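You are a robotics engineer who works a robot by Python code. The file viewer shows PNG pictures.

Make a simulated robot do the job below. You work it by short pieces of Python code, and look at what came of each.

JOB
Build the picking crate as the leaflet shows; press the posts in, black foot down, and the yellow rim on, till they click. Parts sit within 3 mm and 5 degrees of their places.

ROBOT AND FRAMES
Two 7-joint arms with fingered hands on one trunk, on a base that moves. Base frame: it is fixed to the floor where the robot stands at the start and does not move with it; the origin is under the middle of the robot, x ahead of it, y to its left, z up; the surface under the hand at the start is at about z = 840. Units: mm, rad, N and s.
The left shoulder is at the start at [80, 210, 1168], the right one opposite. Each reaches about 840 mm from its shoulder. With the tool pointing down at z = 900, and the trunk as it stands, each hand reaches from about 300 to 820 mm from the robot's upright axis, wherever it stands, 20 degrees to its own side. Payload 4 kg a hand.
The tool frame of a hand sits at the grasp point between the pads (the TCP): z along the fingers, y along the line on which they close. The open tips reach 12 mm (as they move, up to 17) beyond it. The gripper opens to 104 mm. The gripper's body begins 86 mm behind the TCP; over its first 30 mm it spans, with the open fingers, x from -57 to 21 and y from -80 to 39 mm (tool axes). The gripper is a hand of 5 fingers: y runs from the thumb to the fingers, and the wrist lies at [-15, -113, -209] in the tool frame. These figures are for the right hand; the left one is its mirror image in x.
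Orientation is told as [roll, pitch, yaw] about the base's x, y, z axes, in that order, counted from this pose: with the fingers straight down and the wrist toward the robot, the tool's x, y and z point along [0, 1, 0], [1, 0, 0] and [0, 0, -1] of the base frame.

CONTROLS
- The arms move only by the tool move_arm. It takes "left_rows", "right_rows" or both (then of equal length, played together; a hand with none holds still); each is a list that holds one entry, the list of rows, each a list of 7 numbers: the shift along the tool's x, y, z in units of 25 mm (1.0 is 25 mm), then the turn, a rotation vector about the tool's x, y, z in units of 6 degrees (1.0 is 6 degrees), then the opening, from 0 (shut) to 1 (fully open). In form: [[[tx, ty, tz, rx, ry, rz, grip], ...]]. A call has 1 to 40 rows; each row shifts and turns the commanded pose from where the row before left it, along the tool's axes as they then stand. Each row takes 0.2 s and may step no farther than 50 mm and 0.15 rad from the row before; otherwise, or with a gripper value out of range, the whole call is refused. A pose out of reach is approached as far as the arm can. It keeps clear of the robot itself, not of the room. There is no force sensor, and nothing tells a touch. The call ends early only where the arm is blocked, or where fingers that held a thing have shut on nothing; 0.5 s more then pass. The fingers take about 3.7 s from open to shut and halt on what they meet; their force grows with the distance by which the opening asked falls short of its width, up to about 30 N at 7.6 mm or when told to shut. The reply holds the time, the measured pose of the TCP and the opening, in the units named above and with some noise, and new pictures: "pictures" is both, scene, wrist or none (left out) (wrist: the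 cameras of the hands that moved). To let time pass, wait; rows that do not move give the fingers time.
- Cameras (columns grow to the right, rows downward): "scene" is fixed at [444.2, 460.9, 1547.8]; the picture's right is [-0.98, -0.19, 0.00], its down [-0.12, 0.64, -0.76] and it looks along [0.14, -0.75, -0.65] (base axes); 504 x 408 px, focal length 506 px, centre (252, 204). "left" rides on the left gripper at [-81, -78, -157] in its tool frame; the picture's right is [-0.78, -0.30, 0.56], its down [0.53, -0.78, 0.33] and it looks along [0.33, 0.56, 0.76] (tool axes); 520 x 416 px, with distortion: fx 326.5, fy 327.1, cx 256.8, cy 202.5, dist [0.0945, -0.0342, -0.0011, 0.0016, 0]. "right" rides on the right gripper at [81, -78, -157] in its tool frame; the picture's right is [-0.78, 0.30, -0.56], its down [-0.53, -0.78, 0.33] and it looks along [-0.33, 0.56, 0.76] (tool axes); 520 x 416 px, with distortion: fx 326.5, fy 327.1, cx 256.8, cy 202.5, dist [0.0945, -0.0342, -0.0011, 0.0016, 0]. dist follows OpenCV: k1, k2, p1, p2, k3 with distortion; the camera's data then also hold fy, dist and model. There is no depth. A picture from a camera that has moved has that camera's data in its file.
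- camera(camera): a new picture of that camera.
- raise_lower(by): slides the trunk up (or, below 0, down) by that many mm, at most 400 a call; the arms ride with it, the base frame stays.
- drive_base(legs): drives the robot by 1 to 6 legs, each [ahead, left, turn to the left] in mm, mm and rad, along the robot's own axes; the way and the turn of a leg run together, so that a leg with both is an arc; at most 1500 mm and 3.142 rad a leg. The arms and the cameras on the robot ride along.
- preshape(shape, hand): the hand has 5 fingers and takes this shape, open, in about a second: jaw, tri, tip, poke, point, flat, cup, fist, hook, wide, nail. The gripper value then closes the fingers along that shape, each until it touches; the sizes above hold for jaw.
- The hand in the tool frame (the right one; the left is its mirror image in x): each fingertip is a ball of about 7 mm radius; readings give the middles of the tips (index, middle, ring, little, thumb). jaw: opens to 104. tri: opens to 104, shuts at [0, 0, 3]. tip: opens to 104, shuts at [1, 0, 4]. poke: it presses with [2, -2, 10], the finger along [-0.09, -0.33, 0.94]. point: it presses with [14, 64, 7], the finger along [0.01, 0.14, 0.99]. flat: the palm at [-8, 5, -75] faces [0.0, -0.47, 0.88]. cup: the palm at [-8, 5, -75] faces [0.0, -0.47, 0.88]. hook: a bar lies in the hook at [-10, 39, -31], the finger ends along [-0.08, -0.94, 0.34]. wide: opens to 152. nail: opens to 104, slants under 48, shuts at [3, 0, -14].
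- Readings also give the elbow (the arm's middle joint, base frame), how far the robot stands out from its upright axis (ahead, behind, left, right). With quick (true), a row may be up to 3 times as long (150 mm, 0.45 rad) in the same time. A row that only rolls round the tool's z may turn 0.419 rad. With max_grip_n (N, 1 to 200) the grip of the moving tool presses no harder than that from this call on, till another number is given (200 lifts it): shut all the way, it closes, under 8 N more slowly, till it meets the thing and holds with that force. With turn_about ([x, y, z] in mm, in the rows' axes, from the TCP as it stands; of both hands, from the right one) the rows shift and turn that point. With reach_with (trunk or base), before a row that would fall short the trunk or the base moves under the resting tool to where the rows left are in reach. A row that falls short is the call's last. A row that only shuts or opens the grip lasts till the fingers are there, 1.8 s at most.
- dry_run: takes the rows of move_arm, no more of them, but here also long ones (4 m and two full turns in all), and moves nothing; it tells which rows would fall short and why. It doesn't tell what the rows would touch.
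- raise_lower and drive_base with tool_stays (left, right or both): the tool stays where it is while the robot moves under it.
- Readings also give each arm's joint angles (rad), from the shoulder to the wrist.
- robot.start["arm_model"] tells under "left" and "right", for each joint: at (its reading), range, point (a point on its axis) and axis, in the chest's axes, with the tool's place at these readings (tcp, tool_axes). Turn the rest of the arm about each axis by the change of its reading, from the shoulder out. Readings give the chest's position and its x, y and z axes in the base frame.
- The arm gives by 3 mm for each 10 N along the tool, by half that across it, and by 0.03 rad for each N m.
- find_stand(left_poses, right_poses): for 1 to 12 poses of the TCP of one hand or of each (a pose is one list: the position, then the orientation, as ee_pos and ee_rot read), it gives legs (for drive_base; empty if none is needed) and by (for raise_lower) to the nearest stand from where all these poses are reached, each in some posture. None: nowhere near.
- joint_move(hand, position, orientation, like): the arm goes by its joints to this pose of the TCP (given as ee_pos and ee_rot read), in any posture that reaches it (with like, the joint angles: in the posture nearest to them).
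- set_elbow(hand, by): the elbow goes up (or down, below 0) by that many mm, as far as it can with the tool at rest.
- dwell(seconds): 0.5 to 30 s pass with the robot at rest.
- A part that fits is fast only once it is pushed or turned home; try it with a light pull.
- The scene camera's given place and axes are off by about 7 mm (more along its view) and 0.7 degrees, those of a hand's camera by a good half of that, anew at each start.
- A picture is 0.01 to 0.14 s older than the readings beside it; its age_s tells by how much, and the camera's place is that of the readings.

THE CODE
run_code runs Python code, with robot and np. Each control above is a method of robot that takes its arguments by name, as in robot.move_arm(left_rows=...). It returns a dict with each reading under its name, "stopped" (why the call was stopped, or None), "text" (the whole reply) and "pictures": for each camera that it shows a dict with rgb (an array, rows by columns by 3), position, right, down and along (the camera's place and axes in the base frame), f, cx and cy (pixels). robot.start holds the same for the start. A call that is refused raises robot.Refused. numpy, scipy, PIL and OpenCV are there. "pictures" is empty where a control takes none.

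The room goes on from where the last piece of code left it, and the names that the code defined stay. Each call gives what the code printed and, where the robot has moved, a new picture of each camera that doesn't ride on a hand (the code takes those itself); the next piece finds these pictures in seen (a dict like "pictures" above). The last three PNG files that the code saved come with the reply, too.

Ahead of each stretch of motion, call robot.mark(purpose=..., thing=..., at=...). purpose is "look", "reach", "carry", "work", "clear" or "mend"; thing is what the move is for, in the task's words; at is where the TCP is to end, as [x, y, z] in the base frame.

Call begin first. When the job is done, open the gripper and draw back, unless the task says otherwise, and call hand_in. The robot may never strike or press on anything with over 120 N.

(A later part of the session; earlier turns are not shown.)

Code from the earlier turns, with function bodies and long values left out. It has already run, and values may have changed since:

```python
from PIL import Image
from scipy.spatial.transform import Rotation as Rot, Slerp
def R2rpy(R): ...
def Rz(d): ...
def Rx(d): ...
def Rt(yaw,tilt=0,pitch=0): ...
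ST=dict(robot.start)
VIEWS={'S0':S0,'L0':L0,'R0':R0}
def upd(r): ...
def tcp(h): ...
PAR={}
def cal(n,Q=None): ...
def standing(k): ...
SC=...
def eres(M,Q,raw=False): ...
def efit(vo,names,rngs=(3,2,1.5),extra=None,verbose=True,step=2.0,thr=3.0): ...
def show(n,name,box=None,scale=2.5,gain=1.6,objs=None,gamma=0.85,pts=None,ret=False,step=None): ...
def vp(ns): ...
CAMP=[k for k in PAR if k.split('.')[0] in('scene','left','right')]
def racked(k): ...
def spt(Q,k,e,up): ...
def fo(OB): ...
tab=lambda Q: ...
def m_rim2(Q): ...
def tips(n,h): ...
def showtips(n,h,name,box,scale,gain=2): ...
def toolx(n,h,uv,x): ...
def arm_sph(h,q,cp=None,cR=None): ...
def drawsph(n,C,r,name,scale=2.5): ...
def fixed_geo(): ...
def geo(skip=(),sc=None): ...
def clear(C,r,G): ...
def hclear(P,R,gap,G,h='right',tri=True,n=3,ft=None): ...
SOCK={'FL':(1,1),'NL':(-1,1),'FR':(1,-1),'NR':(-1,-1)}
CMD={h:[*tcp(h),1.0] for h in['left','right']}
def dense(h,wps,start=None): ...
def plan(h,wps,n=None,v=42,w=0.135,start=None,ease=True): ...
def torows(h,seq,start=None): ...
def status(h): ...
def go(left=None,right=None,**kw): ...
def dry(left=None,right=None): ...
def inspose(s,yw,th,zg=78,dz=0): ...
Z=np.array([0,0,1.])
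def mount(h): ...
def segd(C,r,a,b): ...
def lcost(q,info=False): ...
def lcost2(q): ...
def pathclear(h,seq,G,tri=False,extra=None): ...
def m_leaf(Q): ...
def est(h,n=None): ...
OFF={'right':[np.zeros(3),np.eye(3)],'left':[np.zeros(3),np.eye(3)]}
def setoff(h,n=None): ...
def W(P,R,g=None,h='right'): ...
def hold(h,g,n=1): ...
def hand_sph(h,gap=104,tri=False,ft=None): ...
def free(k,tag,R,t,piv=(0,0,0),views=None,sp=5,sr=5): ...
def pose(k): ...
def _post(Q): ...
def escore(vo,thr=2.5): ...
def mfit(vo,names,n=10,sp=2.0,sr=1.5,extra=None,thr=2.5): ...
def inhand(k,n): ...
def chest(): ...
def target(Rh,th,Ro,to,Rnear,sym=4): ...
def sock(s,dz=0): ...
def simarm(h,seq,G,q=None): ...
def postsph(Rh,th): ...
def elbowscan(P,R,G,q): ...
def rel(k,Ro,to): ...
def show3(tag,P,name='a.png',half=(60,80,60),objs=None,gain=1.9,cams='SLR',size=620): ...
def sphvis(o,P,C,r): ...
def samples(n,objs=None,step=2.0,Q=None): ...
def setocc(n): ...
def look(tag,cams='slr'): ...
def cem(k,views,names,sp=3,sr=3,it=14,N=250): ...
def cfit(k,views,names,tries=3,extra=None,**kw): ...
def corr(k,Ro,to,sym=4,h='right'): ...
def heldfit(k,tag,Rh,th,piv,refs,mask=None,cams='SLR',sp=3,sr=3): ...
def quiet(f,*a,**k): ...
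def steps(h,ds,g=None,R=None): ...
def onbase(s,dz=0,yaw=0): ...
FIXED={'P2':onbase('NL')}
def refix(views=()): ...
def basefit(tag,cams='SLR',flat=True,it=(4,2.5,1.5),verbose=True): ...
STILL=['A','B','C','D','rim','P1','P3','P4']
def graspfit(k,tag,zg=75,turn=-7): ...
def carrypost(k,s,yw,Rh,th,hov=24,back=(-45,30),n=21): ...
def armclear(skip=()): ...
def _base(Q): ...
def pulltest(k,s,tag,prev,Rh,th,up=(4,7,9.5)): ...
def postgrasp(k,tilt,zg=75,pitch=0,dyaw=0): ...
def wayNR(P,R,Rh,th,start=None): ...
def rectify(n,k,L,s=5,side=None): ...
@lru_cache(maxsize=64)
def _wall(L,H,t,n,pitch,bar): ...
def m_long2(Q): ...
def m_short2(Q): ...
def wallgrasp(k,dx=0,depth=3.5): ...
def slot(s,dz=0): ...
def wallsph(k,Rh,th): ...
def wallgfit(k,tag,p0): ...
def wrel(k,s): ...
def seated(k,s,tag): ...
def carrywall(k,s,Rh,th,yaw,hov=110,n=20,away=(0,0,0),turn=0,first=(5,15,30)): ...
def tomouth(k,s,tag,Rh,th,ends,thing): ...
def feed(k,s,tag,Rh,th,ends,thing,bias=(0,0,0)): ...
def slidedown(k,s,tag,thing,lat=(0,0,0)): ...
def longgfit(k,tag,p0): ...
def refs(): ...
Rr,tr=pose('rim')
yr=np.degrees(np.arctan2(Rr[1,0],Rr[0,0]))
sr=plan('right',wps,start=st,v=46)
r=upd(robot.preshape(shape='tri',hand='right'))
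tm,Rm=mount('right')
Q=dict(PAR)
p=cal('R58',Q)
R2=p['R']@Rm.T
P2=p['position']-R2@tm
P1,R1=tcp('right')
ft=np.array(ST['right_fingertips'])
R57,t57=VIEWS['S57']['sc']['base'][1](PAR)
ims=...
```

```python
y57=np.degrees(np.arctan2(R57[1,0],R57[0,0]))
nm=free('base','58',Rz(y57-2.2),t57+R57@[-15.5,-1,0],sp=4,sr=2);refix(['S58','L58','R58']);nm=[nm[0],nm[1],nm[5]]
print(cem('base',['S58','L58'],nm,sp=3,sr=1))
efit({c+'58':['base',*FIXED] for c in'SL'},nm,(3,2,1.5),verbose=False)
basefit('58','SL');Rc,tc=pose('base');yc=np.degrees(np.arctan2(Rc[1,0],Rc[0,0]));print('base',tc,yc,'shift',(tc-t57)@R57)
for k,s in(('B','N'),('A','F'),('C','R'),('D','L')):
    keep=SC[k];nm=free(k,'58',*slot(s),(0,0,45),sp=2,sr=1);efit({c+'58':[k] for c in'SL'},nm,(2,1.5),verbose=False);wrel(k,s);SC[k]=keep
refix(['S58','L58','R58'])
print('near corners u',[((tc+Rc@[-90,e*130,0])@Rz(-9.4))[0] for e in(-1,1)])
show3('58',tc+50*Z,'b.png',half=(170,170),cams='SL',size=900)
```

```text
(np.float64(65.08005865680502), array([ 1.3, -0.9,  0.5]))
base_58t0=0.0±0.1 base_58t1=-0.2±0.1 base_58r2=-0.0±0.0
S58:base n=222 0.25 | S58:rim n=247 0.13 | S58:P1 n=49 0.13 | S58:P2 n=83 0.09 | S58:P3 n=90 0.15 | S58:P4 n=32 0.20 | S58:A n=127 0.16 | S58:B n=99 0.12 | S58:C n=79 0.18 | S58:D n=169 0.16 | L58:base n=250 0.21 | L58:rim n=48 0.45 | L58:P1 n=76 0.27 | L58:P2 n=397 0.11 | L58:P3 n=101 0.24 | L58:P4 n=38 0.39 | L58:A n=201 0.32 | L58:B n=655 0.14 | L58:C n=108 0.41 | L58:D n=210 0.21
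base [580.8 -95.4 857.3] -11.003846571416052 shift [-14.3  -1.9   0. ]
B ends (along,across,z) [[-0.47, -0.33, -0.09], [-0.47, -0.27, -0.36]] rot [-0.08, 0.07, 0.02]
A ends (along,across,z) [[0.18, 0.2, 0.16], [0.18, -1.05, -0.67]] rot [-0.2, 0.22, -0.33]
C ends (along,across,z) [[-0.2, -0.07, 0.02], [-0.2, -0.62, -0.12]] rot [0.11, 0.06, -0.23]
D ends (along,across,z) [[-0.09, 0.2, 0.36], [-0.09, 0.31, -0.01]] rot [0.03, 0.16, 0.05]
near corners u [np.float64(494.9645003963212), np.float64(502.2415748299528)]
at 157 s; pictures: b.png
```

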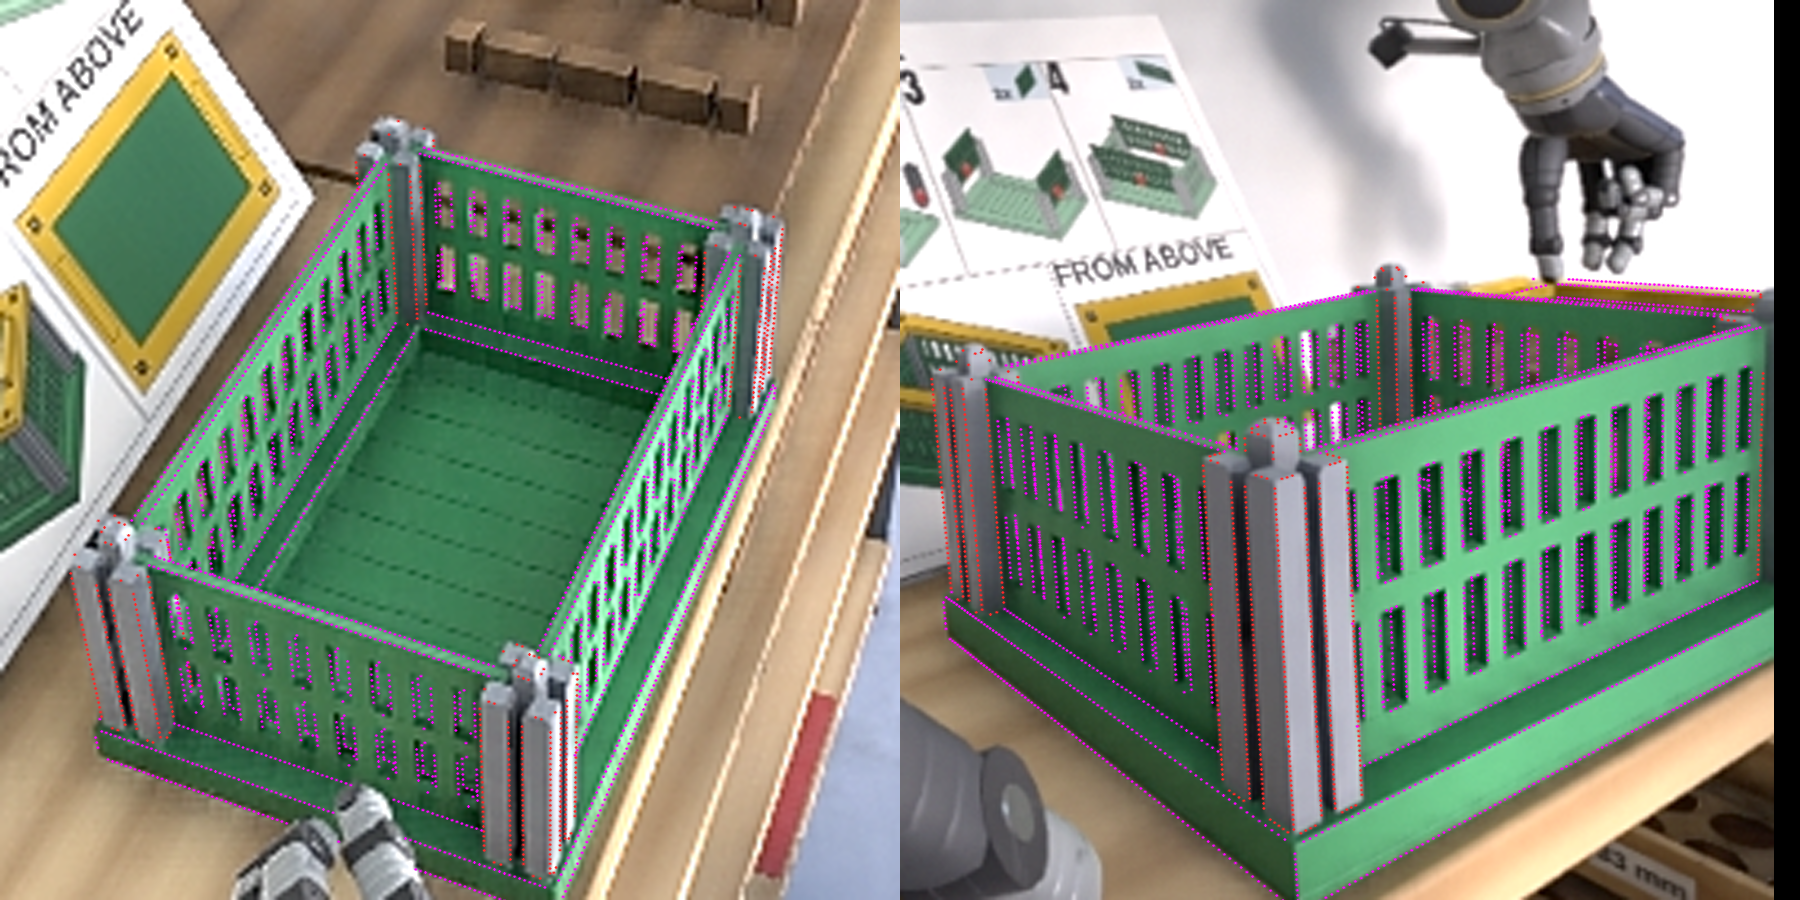

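```python
setoff('right','R58')
Rg=Rt(yr-180);Pg=tr+Rr@[76.5,0,0]+Rg@[0.3,0,0];Pg[2]=859.9
P,R,_=W(Pg,Rg)
sr=[(P+z*Z,R,g/104.) for z,g in((32,46),(17,43),(6,42),(0,42))]
print(dry(right=sr))
robot.mark(purpose='reach',thing='yellow rim',at=Pg.tolist())
go(right=sr);print(ST['right_fingertips'])
look('59');efit({'R59':['rim']},vp(['R59']),(4,2.5,1.5))
def vis(n):
    tm,Rm=mount('right');Q=dict(PAR)
    for k in CAMP: Q[k]=0
    p=cal(n,Q);R2=p['R']@Rm.T;return p['position']-R2@tm,R2
P2,R2=vis('R59');ft=np.array(ST['right_fingertips']);print('vision',P2,np.degrees(R2rpy(R2)).round(2).tolist(),'tips in rim frame',((P2+ft[[0,1,4]]@R2.T-tr)@Rr).round(1).tolist())
show3('59',Pg,half=(70,70),cams='SR',size=850)
```

```text
off [-2.   1.7  0.9] [0.28, 0.37, 0.06]
every row is in reach
right t 158.5 pos [ 690.8 -596.9  861.7] err [-1.2  1.9  2.7] rot err [0.03, 0.24, 0.15] gap 41.1 q [0.148, 1.461, -1.859, 0.419, 1.166, -1.546, 1.911] elbow [401.7, -529.1, 1141.6]
[[7.3, 27.9, 4.2], [-8.4, 28.1, 3.7], [-24.8, -7.3, -55.4], [-36.0, -7.8, -61.8], [0.4, -28.9, 3.3]]

R59:rim n=949 0.17
vision [ 691.5 -596.6  861.2] [0.21, -0.17, -99.46] tips in rim frame [[49.3, -9.2, -3.0], [49.1, 6.5, -2.5], [106.1, -2.2, -2.2]]
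at 159 s; pictures: scene, a.png
```

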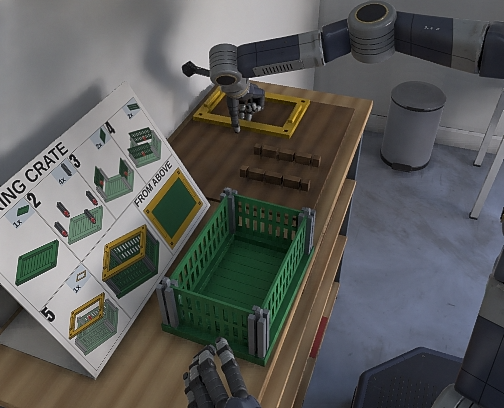

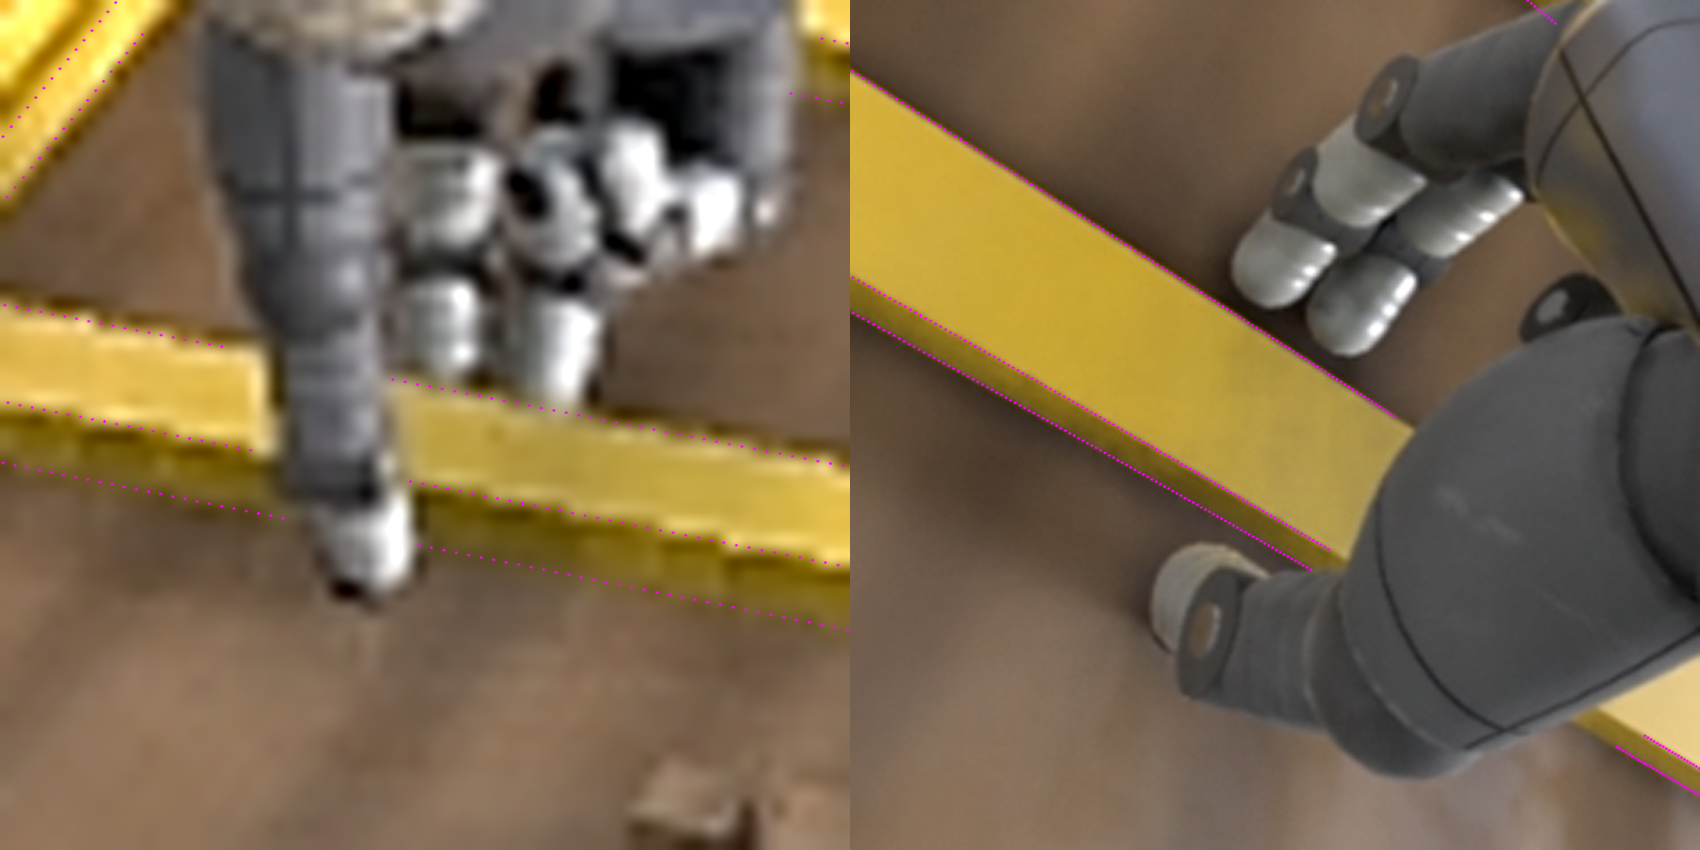

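```python
d=Rr@[-0.8,1.5,-1.8]
robot.mark(purpose='reach',thing='yellow rim',at=Pg.tolist())
go(right=steps('right',[d],38)+steps('right',[d],0),max_grip_n=20);print(ST['right_fingertips'])
STILL.remove('rim')
look('60');nm=free('rim','60',Rr,tr,(76.5,0,-4),sp=3,sr=3);nm=[nm[0],nm[1],nm[5]]
print(cem('rim',['S60','R60'],nm,sp=2,sr=3))
efit({'S60':['rim'],'R60':['rim']},nm+vp(['R60']),(3,2,1.5))
R2r,t2r=pose('rim');P2,R2=vis('R60');ft=np.array(ST['right_fingertips']);print('vision',P2,np.degrees(R2rpy(R2)).round(2).tolist(),'tips in rim frame',((P2+ft[[0,1,4]]@R2.T-t2r)@R2r).round(1).tolist())
show3('60',Pg,half=(70,70),cams='SR',size=850);show('R60','b.png',None,2.2)
```

```text
right t 159.4 pos [ 689.3 -598.4  861.1] err [-1.   0.9  3.9] rot err [-0.16, 0.16, 0.15] gap 29.6 q [0.155, 1.459, -1.861, 0.433, 1.161, -1.546, 1.922] elbow [401.8, -530.9, 1139.4]
[[7.7, 20.1, 3.1], [-8.7, 20.2, 2.5], [-23.9, -6.2, -60.4], [-36.3, -7.9, -65.6], [1.2, -15.4, 0.5]]
(np.float64(131.03347536703663), array([-0.3, -2.7, -0.1]))
rim_60t0=-0.3±0.3 rim_60t1=-3.2±0.4 rim_60r2=0.0±0.1
S60:rim n=207 0.14 | R60:rim n=887 0.17
vision [ 689.9 -597.3  859.7] [0.39, -0.34, -99.47] tips in rim frame [[59.4, -7.8, -3.2], [59.2, 8.6, -2.7], [94.9, -1.3, -0.9]]
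at 159 s; pictures: scene, a.png, b.png
```

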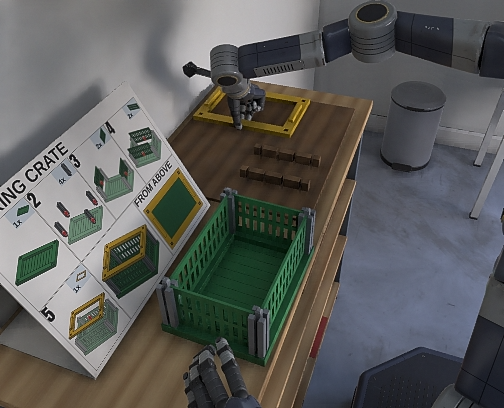

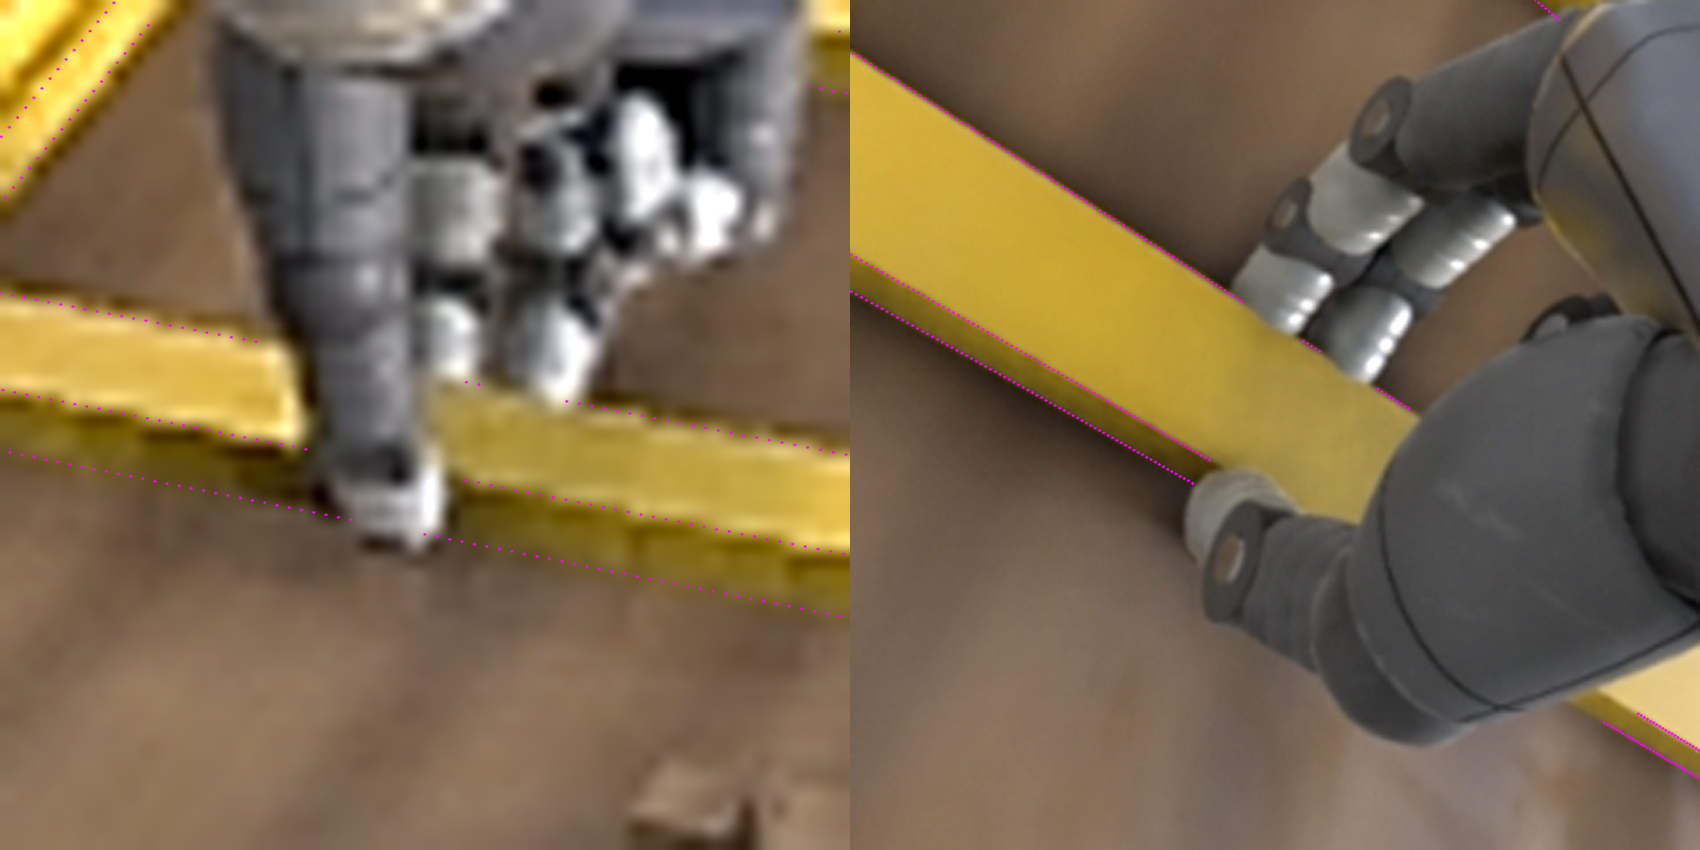

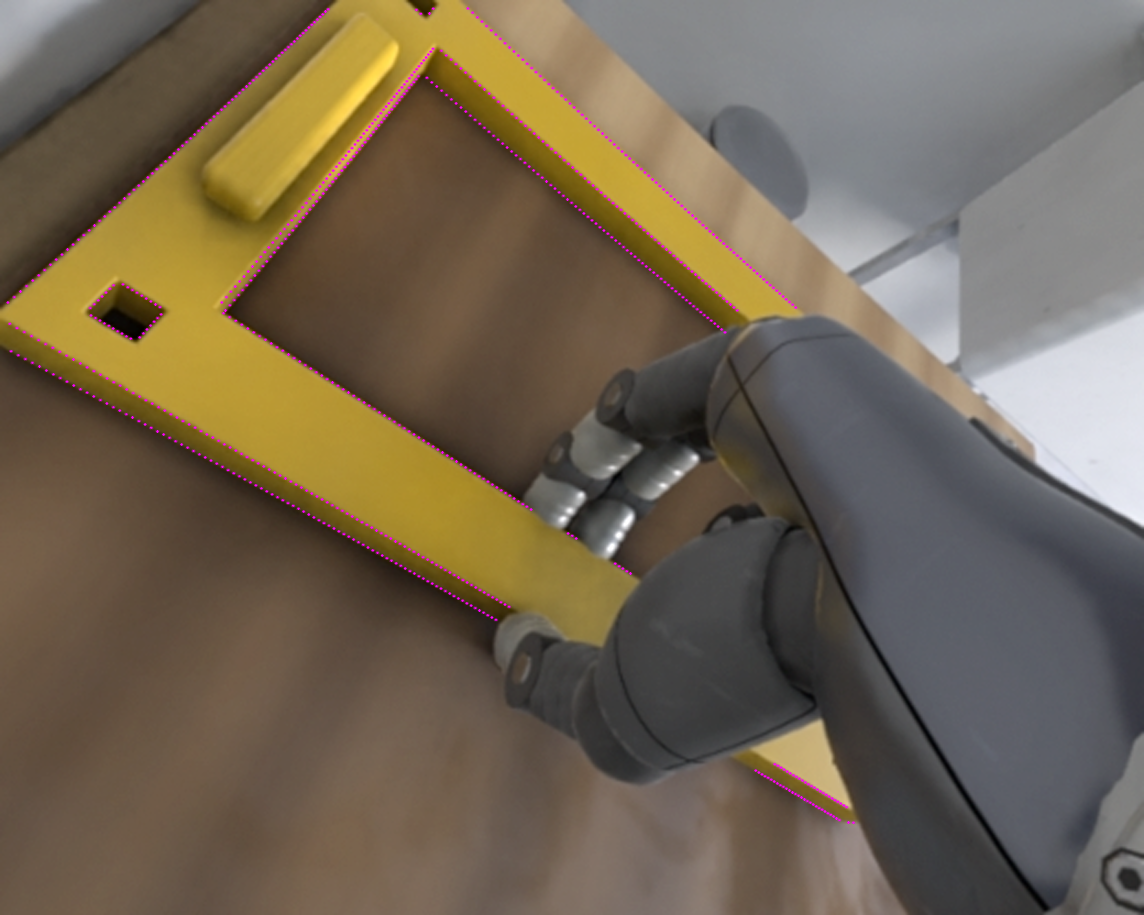

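```python
im0=show('R60',None,(190,170,350,340),5,1.8,None,pts=P2+ft[[0,1,4]]@R2.T,ret=True)
Rh,th=inhand('rim','R60');Rh0,th0=Rh.copy(),th.copy()
robot.mark(purpose='carry',thing='yellow rim',at=(CMD['right'][0]+37*Z).tolist())
go(right=steps('right',[z*Z for z in(5,13,21,29,37)]));print(ST['right_fingertips'])
look('61');PIV=(76.5,0,-3);P,R=tcp('right');free('rim','61',R@Rh,P+R@th,PIV);ft=np.array(ST['right_fingertips'])
im1=show('R61',None,(190,170,350,340),5,1.8,None,pts=P+ft[[0,1,4]]@R.T,ret=True);Image.fromarray(np.hstack([im0,im1])).save('c.png')
show3('61',pose('rim')[1],half=(170,200),cams='SL',size=850);show('R61','b.png',None,2.2)
```

```text
right t 160.8 pos [ 689.  -597.3  895.8] err [-1.3  2.   1.6] rot err [0.3, 0.14, 0.15] gap 25.7 q [0.187, 1.525, -1.826, 0.492, 1.161, -1.609, 1.904] elbow [400.1, -540.7, 1160.2]
[[9.3, 19.6, 4.1], [-8.1, 19.6, 4.0], [-24.8, -4.9, -64.8], [-36.4, -6.2, -70.5], [1.2, -15.4, 0.5]]
at 161 s; pictures: scene, c.png, a.png, b.png
```

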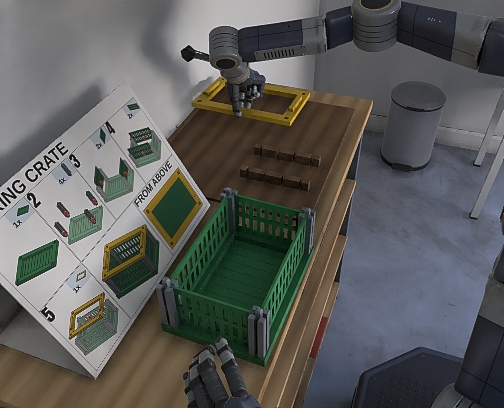

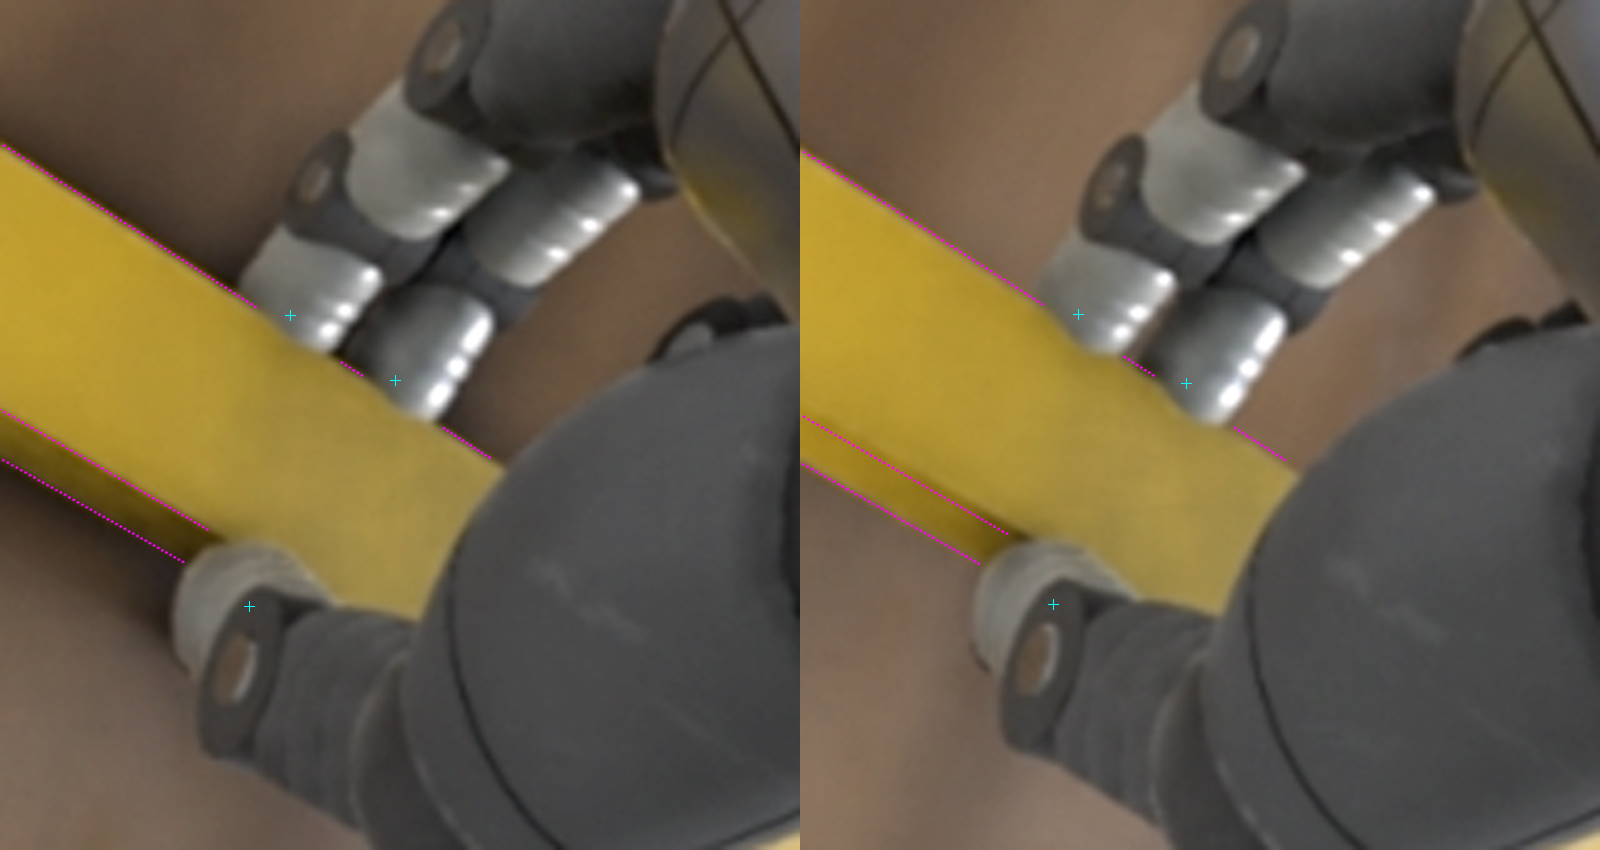

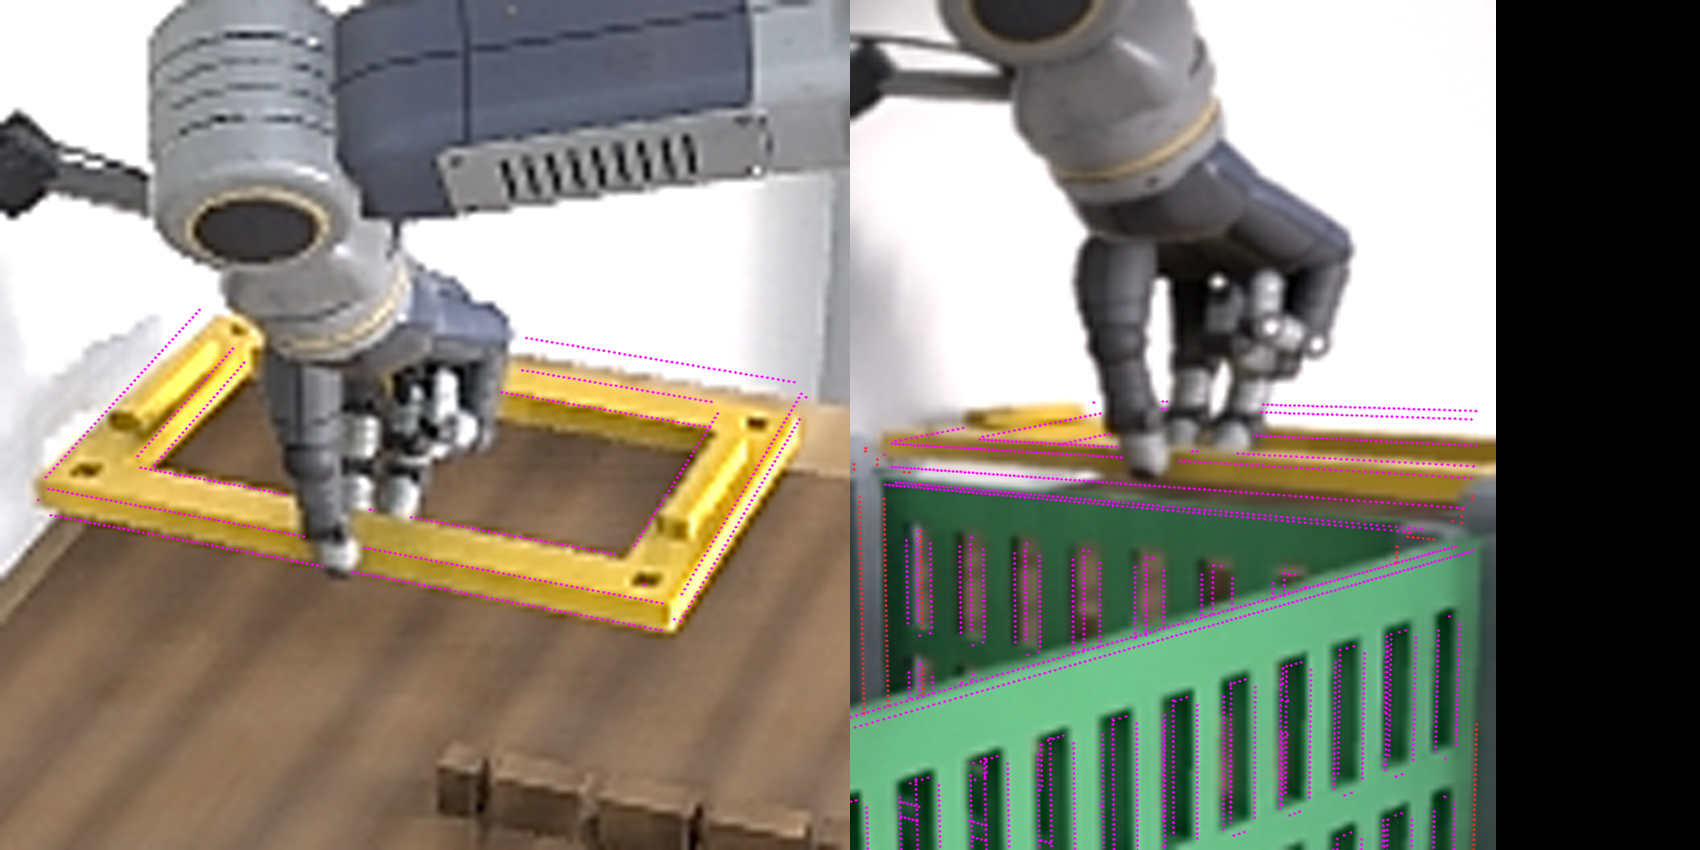

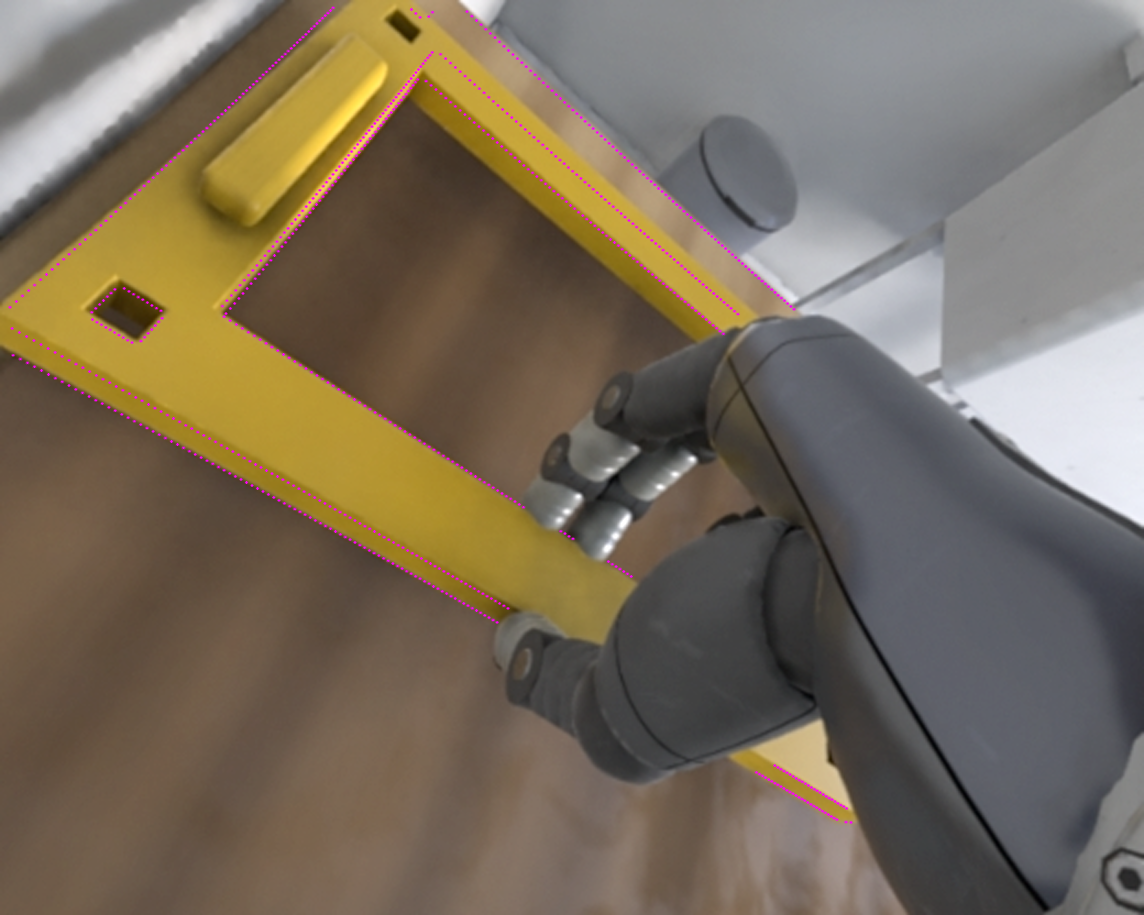

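```python
def rimfit(tag,Rh,th,cams='SLR',sp=1.5,sr=2.5,dorefs=True):
    if dorefs:
        for c in cams:
            if c!='S': efit({c+tag:refs()+['A','B','C','D']},vp([c+tag]),(4,2.5,1.5),verbose=False)
    P,R=vis('R'+tag);nm=free('rim',tag,R@Rh,P+R@th,PIV,sp=6,sr=6)
    cfit('rim',[c+tag for c in cams],nm,sp=sp,sr=sr)
    efit({c+tag:['rim']+(refs() if dorefs else []) for c in cams},nm+vp(['R'+tag]),(1.5,1.2),verbose=False)
    P,R=vis('R'+tag);Ro,t=pose('rim');Rh,th=R.T@Ro,(t-P)@R;ft=np.array(ST['right_fingertips'])[[0,1,4]]
    print('in hand turn',np.degrees(Rot.from_matrix(Rh@Rh0.T).as_rotvec()).round(2).tolist(),'piv',(th+Rh@PIV).round(2).tolist(),'tips',((ft-th)@Rh).round(1).tolist())
    return Rh,th,nm
Ra=Rx(4.3)@Rh0;ta=th0+Rh0@PIV-Ra@PIV
Rh,th,nm=rimfit('61',Ra,ta,'SR',dorefs=False)
print('corners z',[(pose('rim')[1]+pose('rim')[0]@[a*90,b*130,-11.6])[2].round(1) for a in(-1,1) for b in(-1,1)])
look('62');Rh,th,nm=rimfit('62',Rh,th,'SR',dorefs=False);print(ST['time_s'])
show('R62','b.png',None,2.2)
```

```text
cem [138, 135, 135]
rim_61t0=-0.1±0.1 rim_61t1=-0.6±0.1 rim_61t2=-0.2±0.3 rim_61r0=-0.0±0.1 rim_61r1=-0.8±0.1 rim_61r2=0.1±0.0
S61:rim n=223 0.13 | R61:rim n=887 0.17
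in hand turn [4.37, 0.75, -0.08] piv [0.17, 3.04, 3.84] tips [[60.0, -9.1, -2.0], [60.0, 8.3, -1.7], [95.1, -1.1, -1.2]]
corners z [np.float64(871.3), np.float64(868.4), np.float64(886.6), np.float64(883.6)]
cem [137, 137, 137]
rim_62t0=-0.0±0.1 rim_62t1=0.2±0.1 rim_62t2=0.3±0.3 rim_62r0=0.1±0.1 rim_62r1=-0.0±0.1 rim_62r2=0.0±0.0
S62:rim n=223 0.14 | R62:rim n=884 0.18
in hand turn [4.37, 0.75, -0.06] piv [0.18, 3.0, 3.79] tips [[59.9, -9.1, -2.0], [59.9, 8.3, -1.8], [95.1, -1.0, -1.2]]
160.8
at 161 s; pictures: b.png
```

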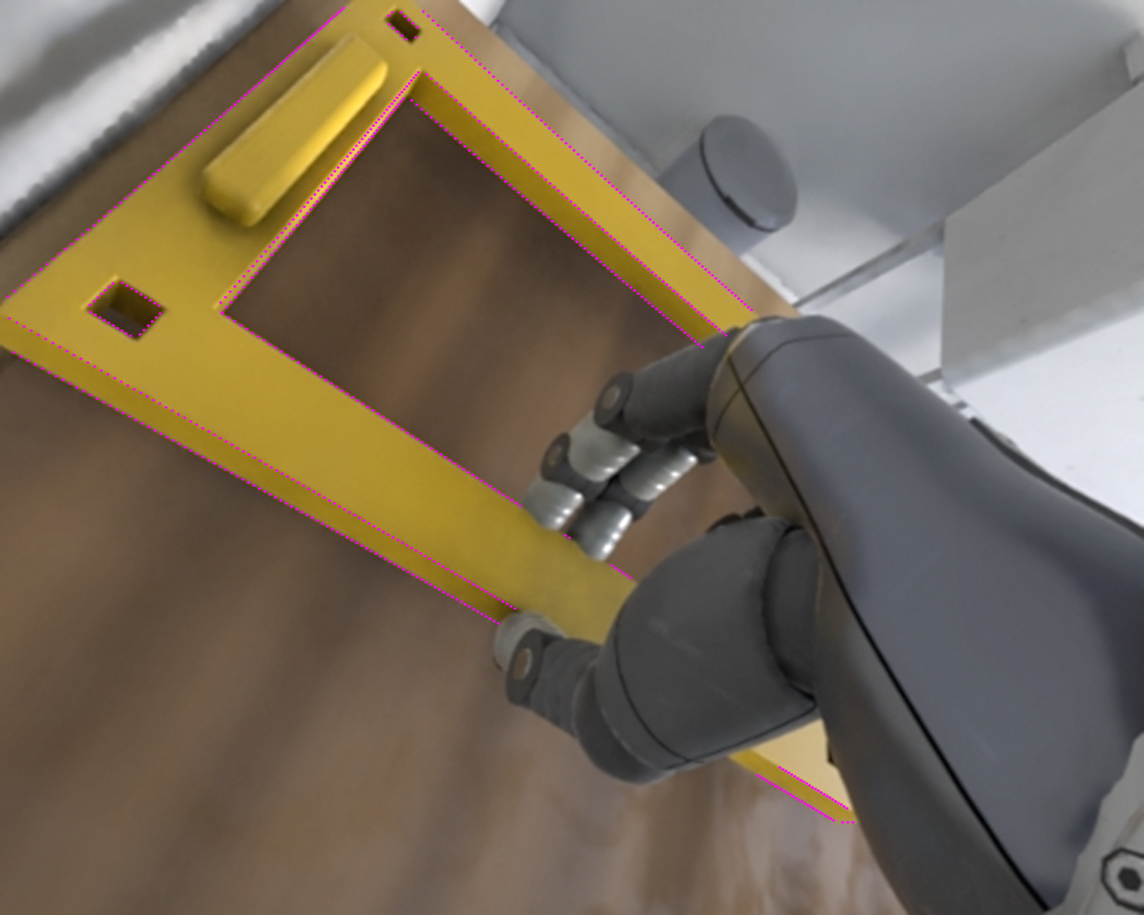

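```python
upd(robot.dwell(seconds=1.5));print(ST['time_s'],ST['right_fingertips'],ST['right_finger_gap'])
look('63');Rh,th,nm=rimfit('63',Rh,th,'SR',dorefs=False)
print({k:round(float(PAR[k]),2) for k in PAR if k[0]=='p' and len(k)<5})
```

```text
162.3 [[9.3, 19.6, 4.1], [-8.1, 19.6, 4.0], [-24.8, -4.9, -64.8], [-36.4, -6.2, -70.5], [1.2, -15.4, 0.5]] 25.7
cem [137, 134, 137]
rim_63t0=-0.1±0.1 rim_63t1=0.1±0.1 rim_63t2=0.3±0.3 rim_63r0=0.0±0.1 rim_63r1=-0.1±0.1 rim_63r2=0.1±0.0
S63:rim n=222 0.14 | R63:rim n=883 0.19
in hand turn [4.35, 0.82, -0.11] piv [0.17, 3.05, 3.86] tips [[60.0, -9.1, -1.9], [60.0, 8.3, -1.7], [95.2, -1.1, -1.2]]
{}
at 162 s; pictures: scene
```

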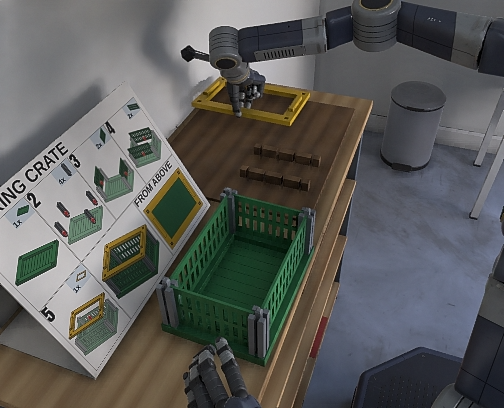

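```python
def seat(dz=0): R,t=pose('base');return R@Rz(180),t+R@[0,0,103.0+dz]
def hand_for(Ro,to): R=Ro@Rh.T;return to-R@th,R
setoff('right');OFF['right']=[np.array([-1.6,1.8,1.6]),Rot.from_rotvec(np.radians([0.25,0.2,0.12])).as_matrix()]
rp=np.array([[a*76.5,b,-5.8] for a in(-1,1) for b in np.linspace(-116.5,116.5,13)]+[[a,b*116.5,-5.8] for b in(-1,1) for a in np.linspace(-60,60,7)]);ex=(rp@Rh.T+th,np.full(len(rp),15.))
R0r,t0r=pose('rim');Rs_,ts_=seat(27)
wps=[W(*hand_for(Rz(84),t0r+[-10,25,55])),W(*hand_for(Rz(110),np.array([615,-500,1005.]))),W(*hand_for(Rz(148),np.array([575,-270,1020.]))),W(*hand_for(Rz(166),ts_+[-3,-28,18])),W(*hand_for(Rs_,ts_))]
sr=plan('right',wps,v=33,w=0.095);print(len(sr))
G=geo(['rim'])
print(pathclear('right',sr,G,tri=True,extra=ex));print(pathclear('right',sr,{k:G[k] for k in('leaflet','room','rack')},tri=True,extra=ex));print(simarm('right',sr,G));print(dry(right=sr+[(sr[-1][0]-40*Z,sr[-1][1],0)]))
C,r=hand_sph('left');Pl,Rl=tcp('left');C=C@Rl.T+Pl
print('left hand',min((np.linalg.norm((ex[0]@R.T+P)[:,None]-C[None],axis=2)-15-r).min() for P,R,g in sr))
for P,R,g in sr: print(P.round(0),np.degrees(R2rpy(R)).round(0),(P+R@th).round(0),[(k,d) for k,(d,j) in clear(ex[0]@R.T+P,np.full(len(rp),6.),G)[:1]])
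```

```text
off [-1.3  1.7  1.4] [0.28, 0.02, 0.15]
21
[('P2', (6, 20, 83)), ('P4', (7, 20, 95)), ('P3', (7, 20, 70)), ('P1', (8, 20, 82)), ('B', (17, 20, 84))]
[('room', (41, 0, 70)), ('leaflet', (42, 12, 70)), ('rack', (80, 0, 93))]
((142, 'room', 0, 17), array([-0.4,  1.8, -1.8,  1.4,  1.1, -1.6,  1.9]), array([ 412.9, -362.6, 1235.7]))
every row is in reach
left hand 85.55149996926698
[ 688. -593.  909.] [  0.  -1. -99.] [ 676. -672.  904.] [('board', 38)]
[ 680. -579.  936.] [ -0.  -4. -97.] [ 671. -658.  935.] [('room', 55)]
[ 668. -557.  956.] [ -0.  -5. -92.] [ 665. -637.  956.] [('room', 59)]
[ 653. -533.  971.] [ -0.  -5. -88.] [ 656. -612.  970.] [('room', 67)]
[ 637. -507.  982.] [ -0.  -5. -83.] [ 646. -587.  982.] [('room', 77)]
[ 620. -481.  992.] [ -0.  -5. -79.] [ 636. -560.  991.] [('room', 90)]
[ 604. -455.  999.] [ -0.  -5. -75.] [ 625. -532.  999.] [('room', 102)]
[ 589. -427. 1004.] [ -0.  -5. -70.] [ 616. -502. 1004.] [('leaflet', 99)]
[ 576. -401. 1007.] [ -0.  -5. -65.] [ 610. -473. 1007.] [('leaflet', 88)]
[ 562. -374. 1011.] [ -0.  -5. -60.] [ 602. -443. 1010.] [('leaflet', 88)]
[ 548. -347. 1013.] [ -0.  -5. -54.] [ 595. -412. 1013.] [('P1', 67)]
[ 535. -319. 1016.] [ -0.  -5. -49.] [ 587. -379. 1015.] [('P1', 49)]
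[ 523. -291. 1017.] [ -1.  -5. -44.] [ 581. -346. 1017.] [('P1', 47)]
[ 515. -263. 1018.] [ -1.  -5. -38.] [ 577. -312. 1018.] [('P1', 49)]
[ 509. -234. 1019.] [ -1.  -5. -33.] [ 576. -278. 1019.] [('A', 59)]
[ 506. -203. 1018.] [ -1.  -5. -28.] [ 577. -241. 1018.] [('P4', 52)]
[ 504. -171. 1016.] [ -1.  -5. -24.] [ 577. -203. 1016.] [('P4', 46)]
[ 503. -139. 1011.] [ -1.  -5. -19.] [ 578. -165. 1011.] [('P1', 41)]
[ 502. -108. 1005.] [ -1.  -5. -14.] [ 579. -128. 1005.] [('P1', 35)]
[503. -90. 994.] [ -1.  -5. -12.] [ 581. -107.  993.] [('P2', 23)]
[504. -82. 986.] [ -1.  -5. -11.] [582. -97. 986.] [('P2', 15)]
at 162 s; pictures: scene
```

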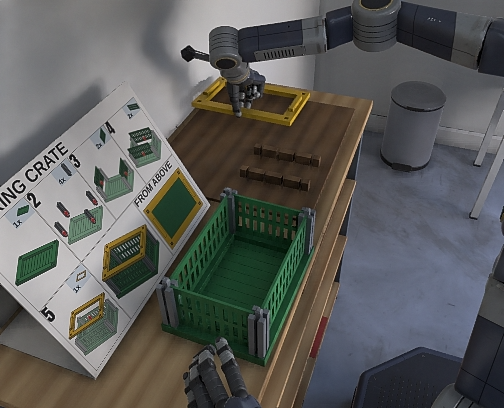

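```python
Rs_,ts_=seat(31)
wps=[W(*hand_for(Rz(84),t0r+[-10,25,55])),W(*hand_for(Rz(110),np.array([615,-500,1005.]))),W(*hand_for(Rz(148),np.array([575,-270,1020.]))),W(*hand_for(Rz(166),ts_+[-3,-28,15])),W(*hand_for(Rs_,ts_))]
sr=plan('right',wps,v=33,w=0.095);txt=dry(right=sr);assert txt.strip()=='every row is in reach',txt
robot.mark(purpose='carry',thing='yellow rim',at=sr[-1][0].tolist())
go(right=sr);print(ST['right_fingertips'])
look('64');P,R=tcp('right');free('rim','64',R@Rh,P+R@th,PIV)
Rh,th,nm=rimfit('64',Rh,th)
def rrel():
    R,t=pose('rim');Rb_,tb=pose('base')
    print('holes (u,v,z over seat)',{s:((t+R@[-a*75,-b*115,-11.6]-tb)@Rb_-[a*75,b*115,91.4]).round(2).tolist() for s,(a,b) in SOCK.items()},'rot',np.degrees(Rot.from_matrix(Rb_.T@R@Rz(180)).as_rotvec()).round(2).tolist())
rrel();show('R64','b.png',None,2.4);show3('64',seat(0)[1],half=(170,170),cams='SL',size=900)
```

```text
right t 167.2 pos [502.5 -77.9 992.6] err [-1.5  4.2  2.3] rot err [0.19, 0.11, -0.33] gap 25.4 q [-0.428, 1.796, -1.742, 1.424, 1.121, -1.658, 1.861] elbow [411.2, -363.4, 1238.7]
[[7.6, 20.3, 3.1], [-9.7, 19.2, 2.9], [-24.5, -4.3, -66.2], [-37.2, -6.1, -71.2], [-0.7, -15.5, 2.6]]
cem [241, 241, 241]
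rim_64t0=-0.8±0.1 rim_64t1=-0.7±0.1 rim_64t2=0.4±0.1 rim_64r0=-1.4±0.0 rim_64r1=-0.6±0.0 rim_64r2=-0.1±0.0
S64:rim n=416 0.15 | L64:rim n=432 0.18 | R64:rim n=891 0.28
in hand turn [3.51, -0.57, -0.02] piv [-0.52, 2.43, 3.24] tips [[58.7, -8.1, -1.5], [59.8, 9.2, -1.7], [94.4, 0.2, -3.6]]
holes (u,v,z over seat) {'FL': [-0.07, -0.91, 31.48], 'NL': [-0.05, 0.24, 29.15], 'FR': [-1.93, -0.84, 37.08], 'NR': [-1.91, 0.32, 34.75]} rot [-1.4, -0.88, -0.45]
at 167 s; pictures: scene, b.png, a.png
```

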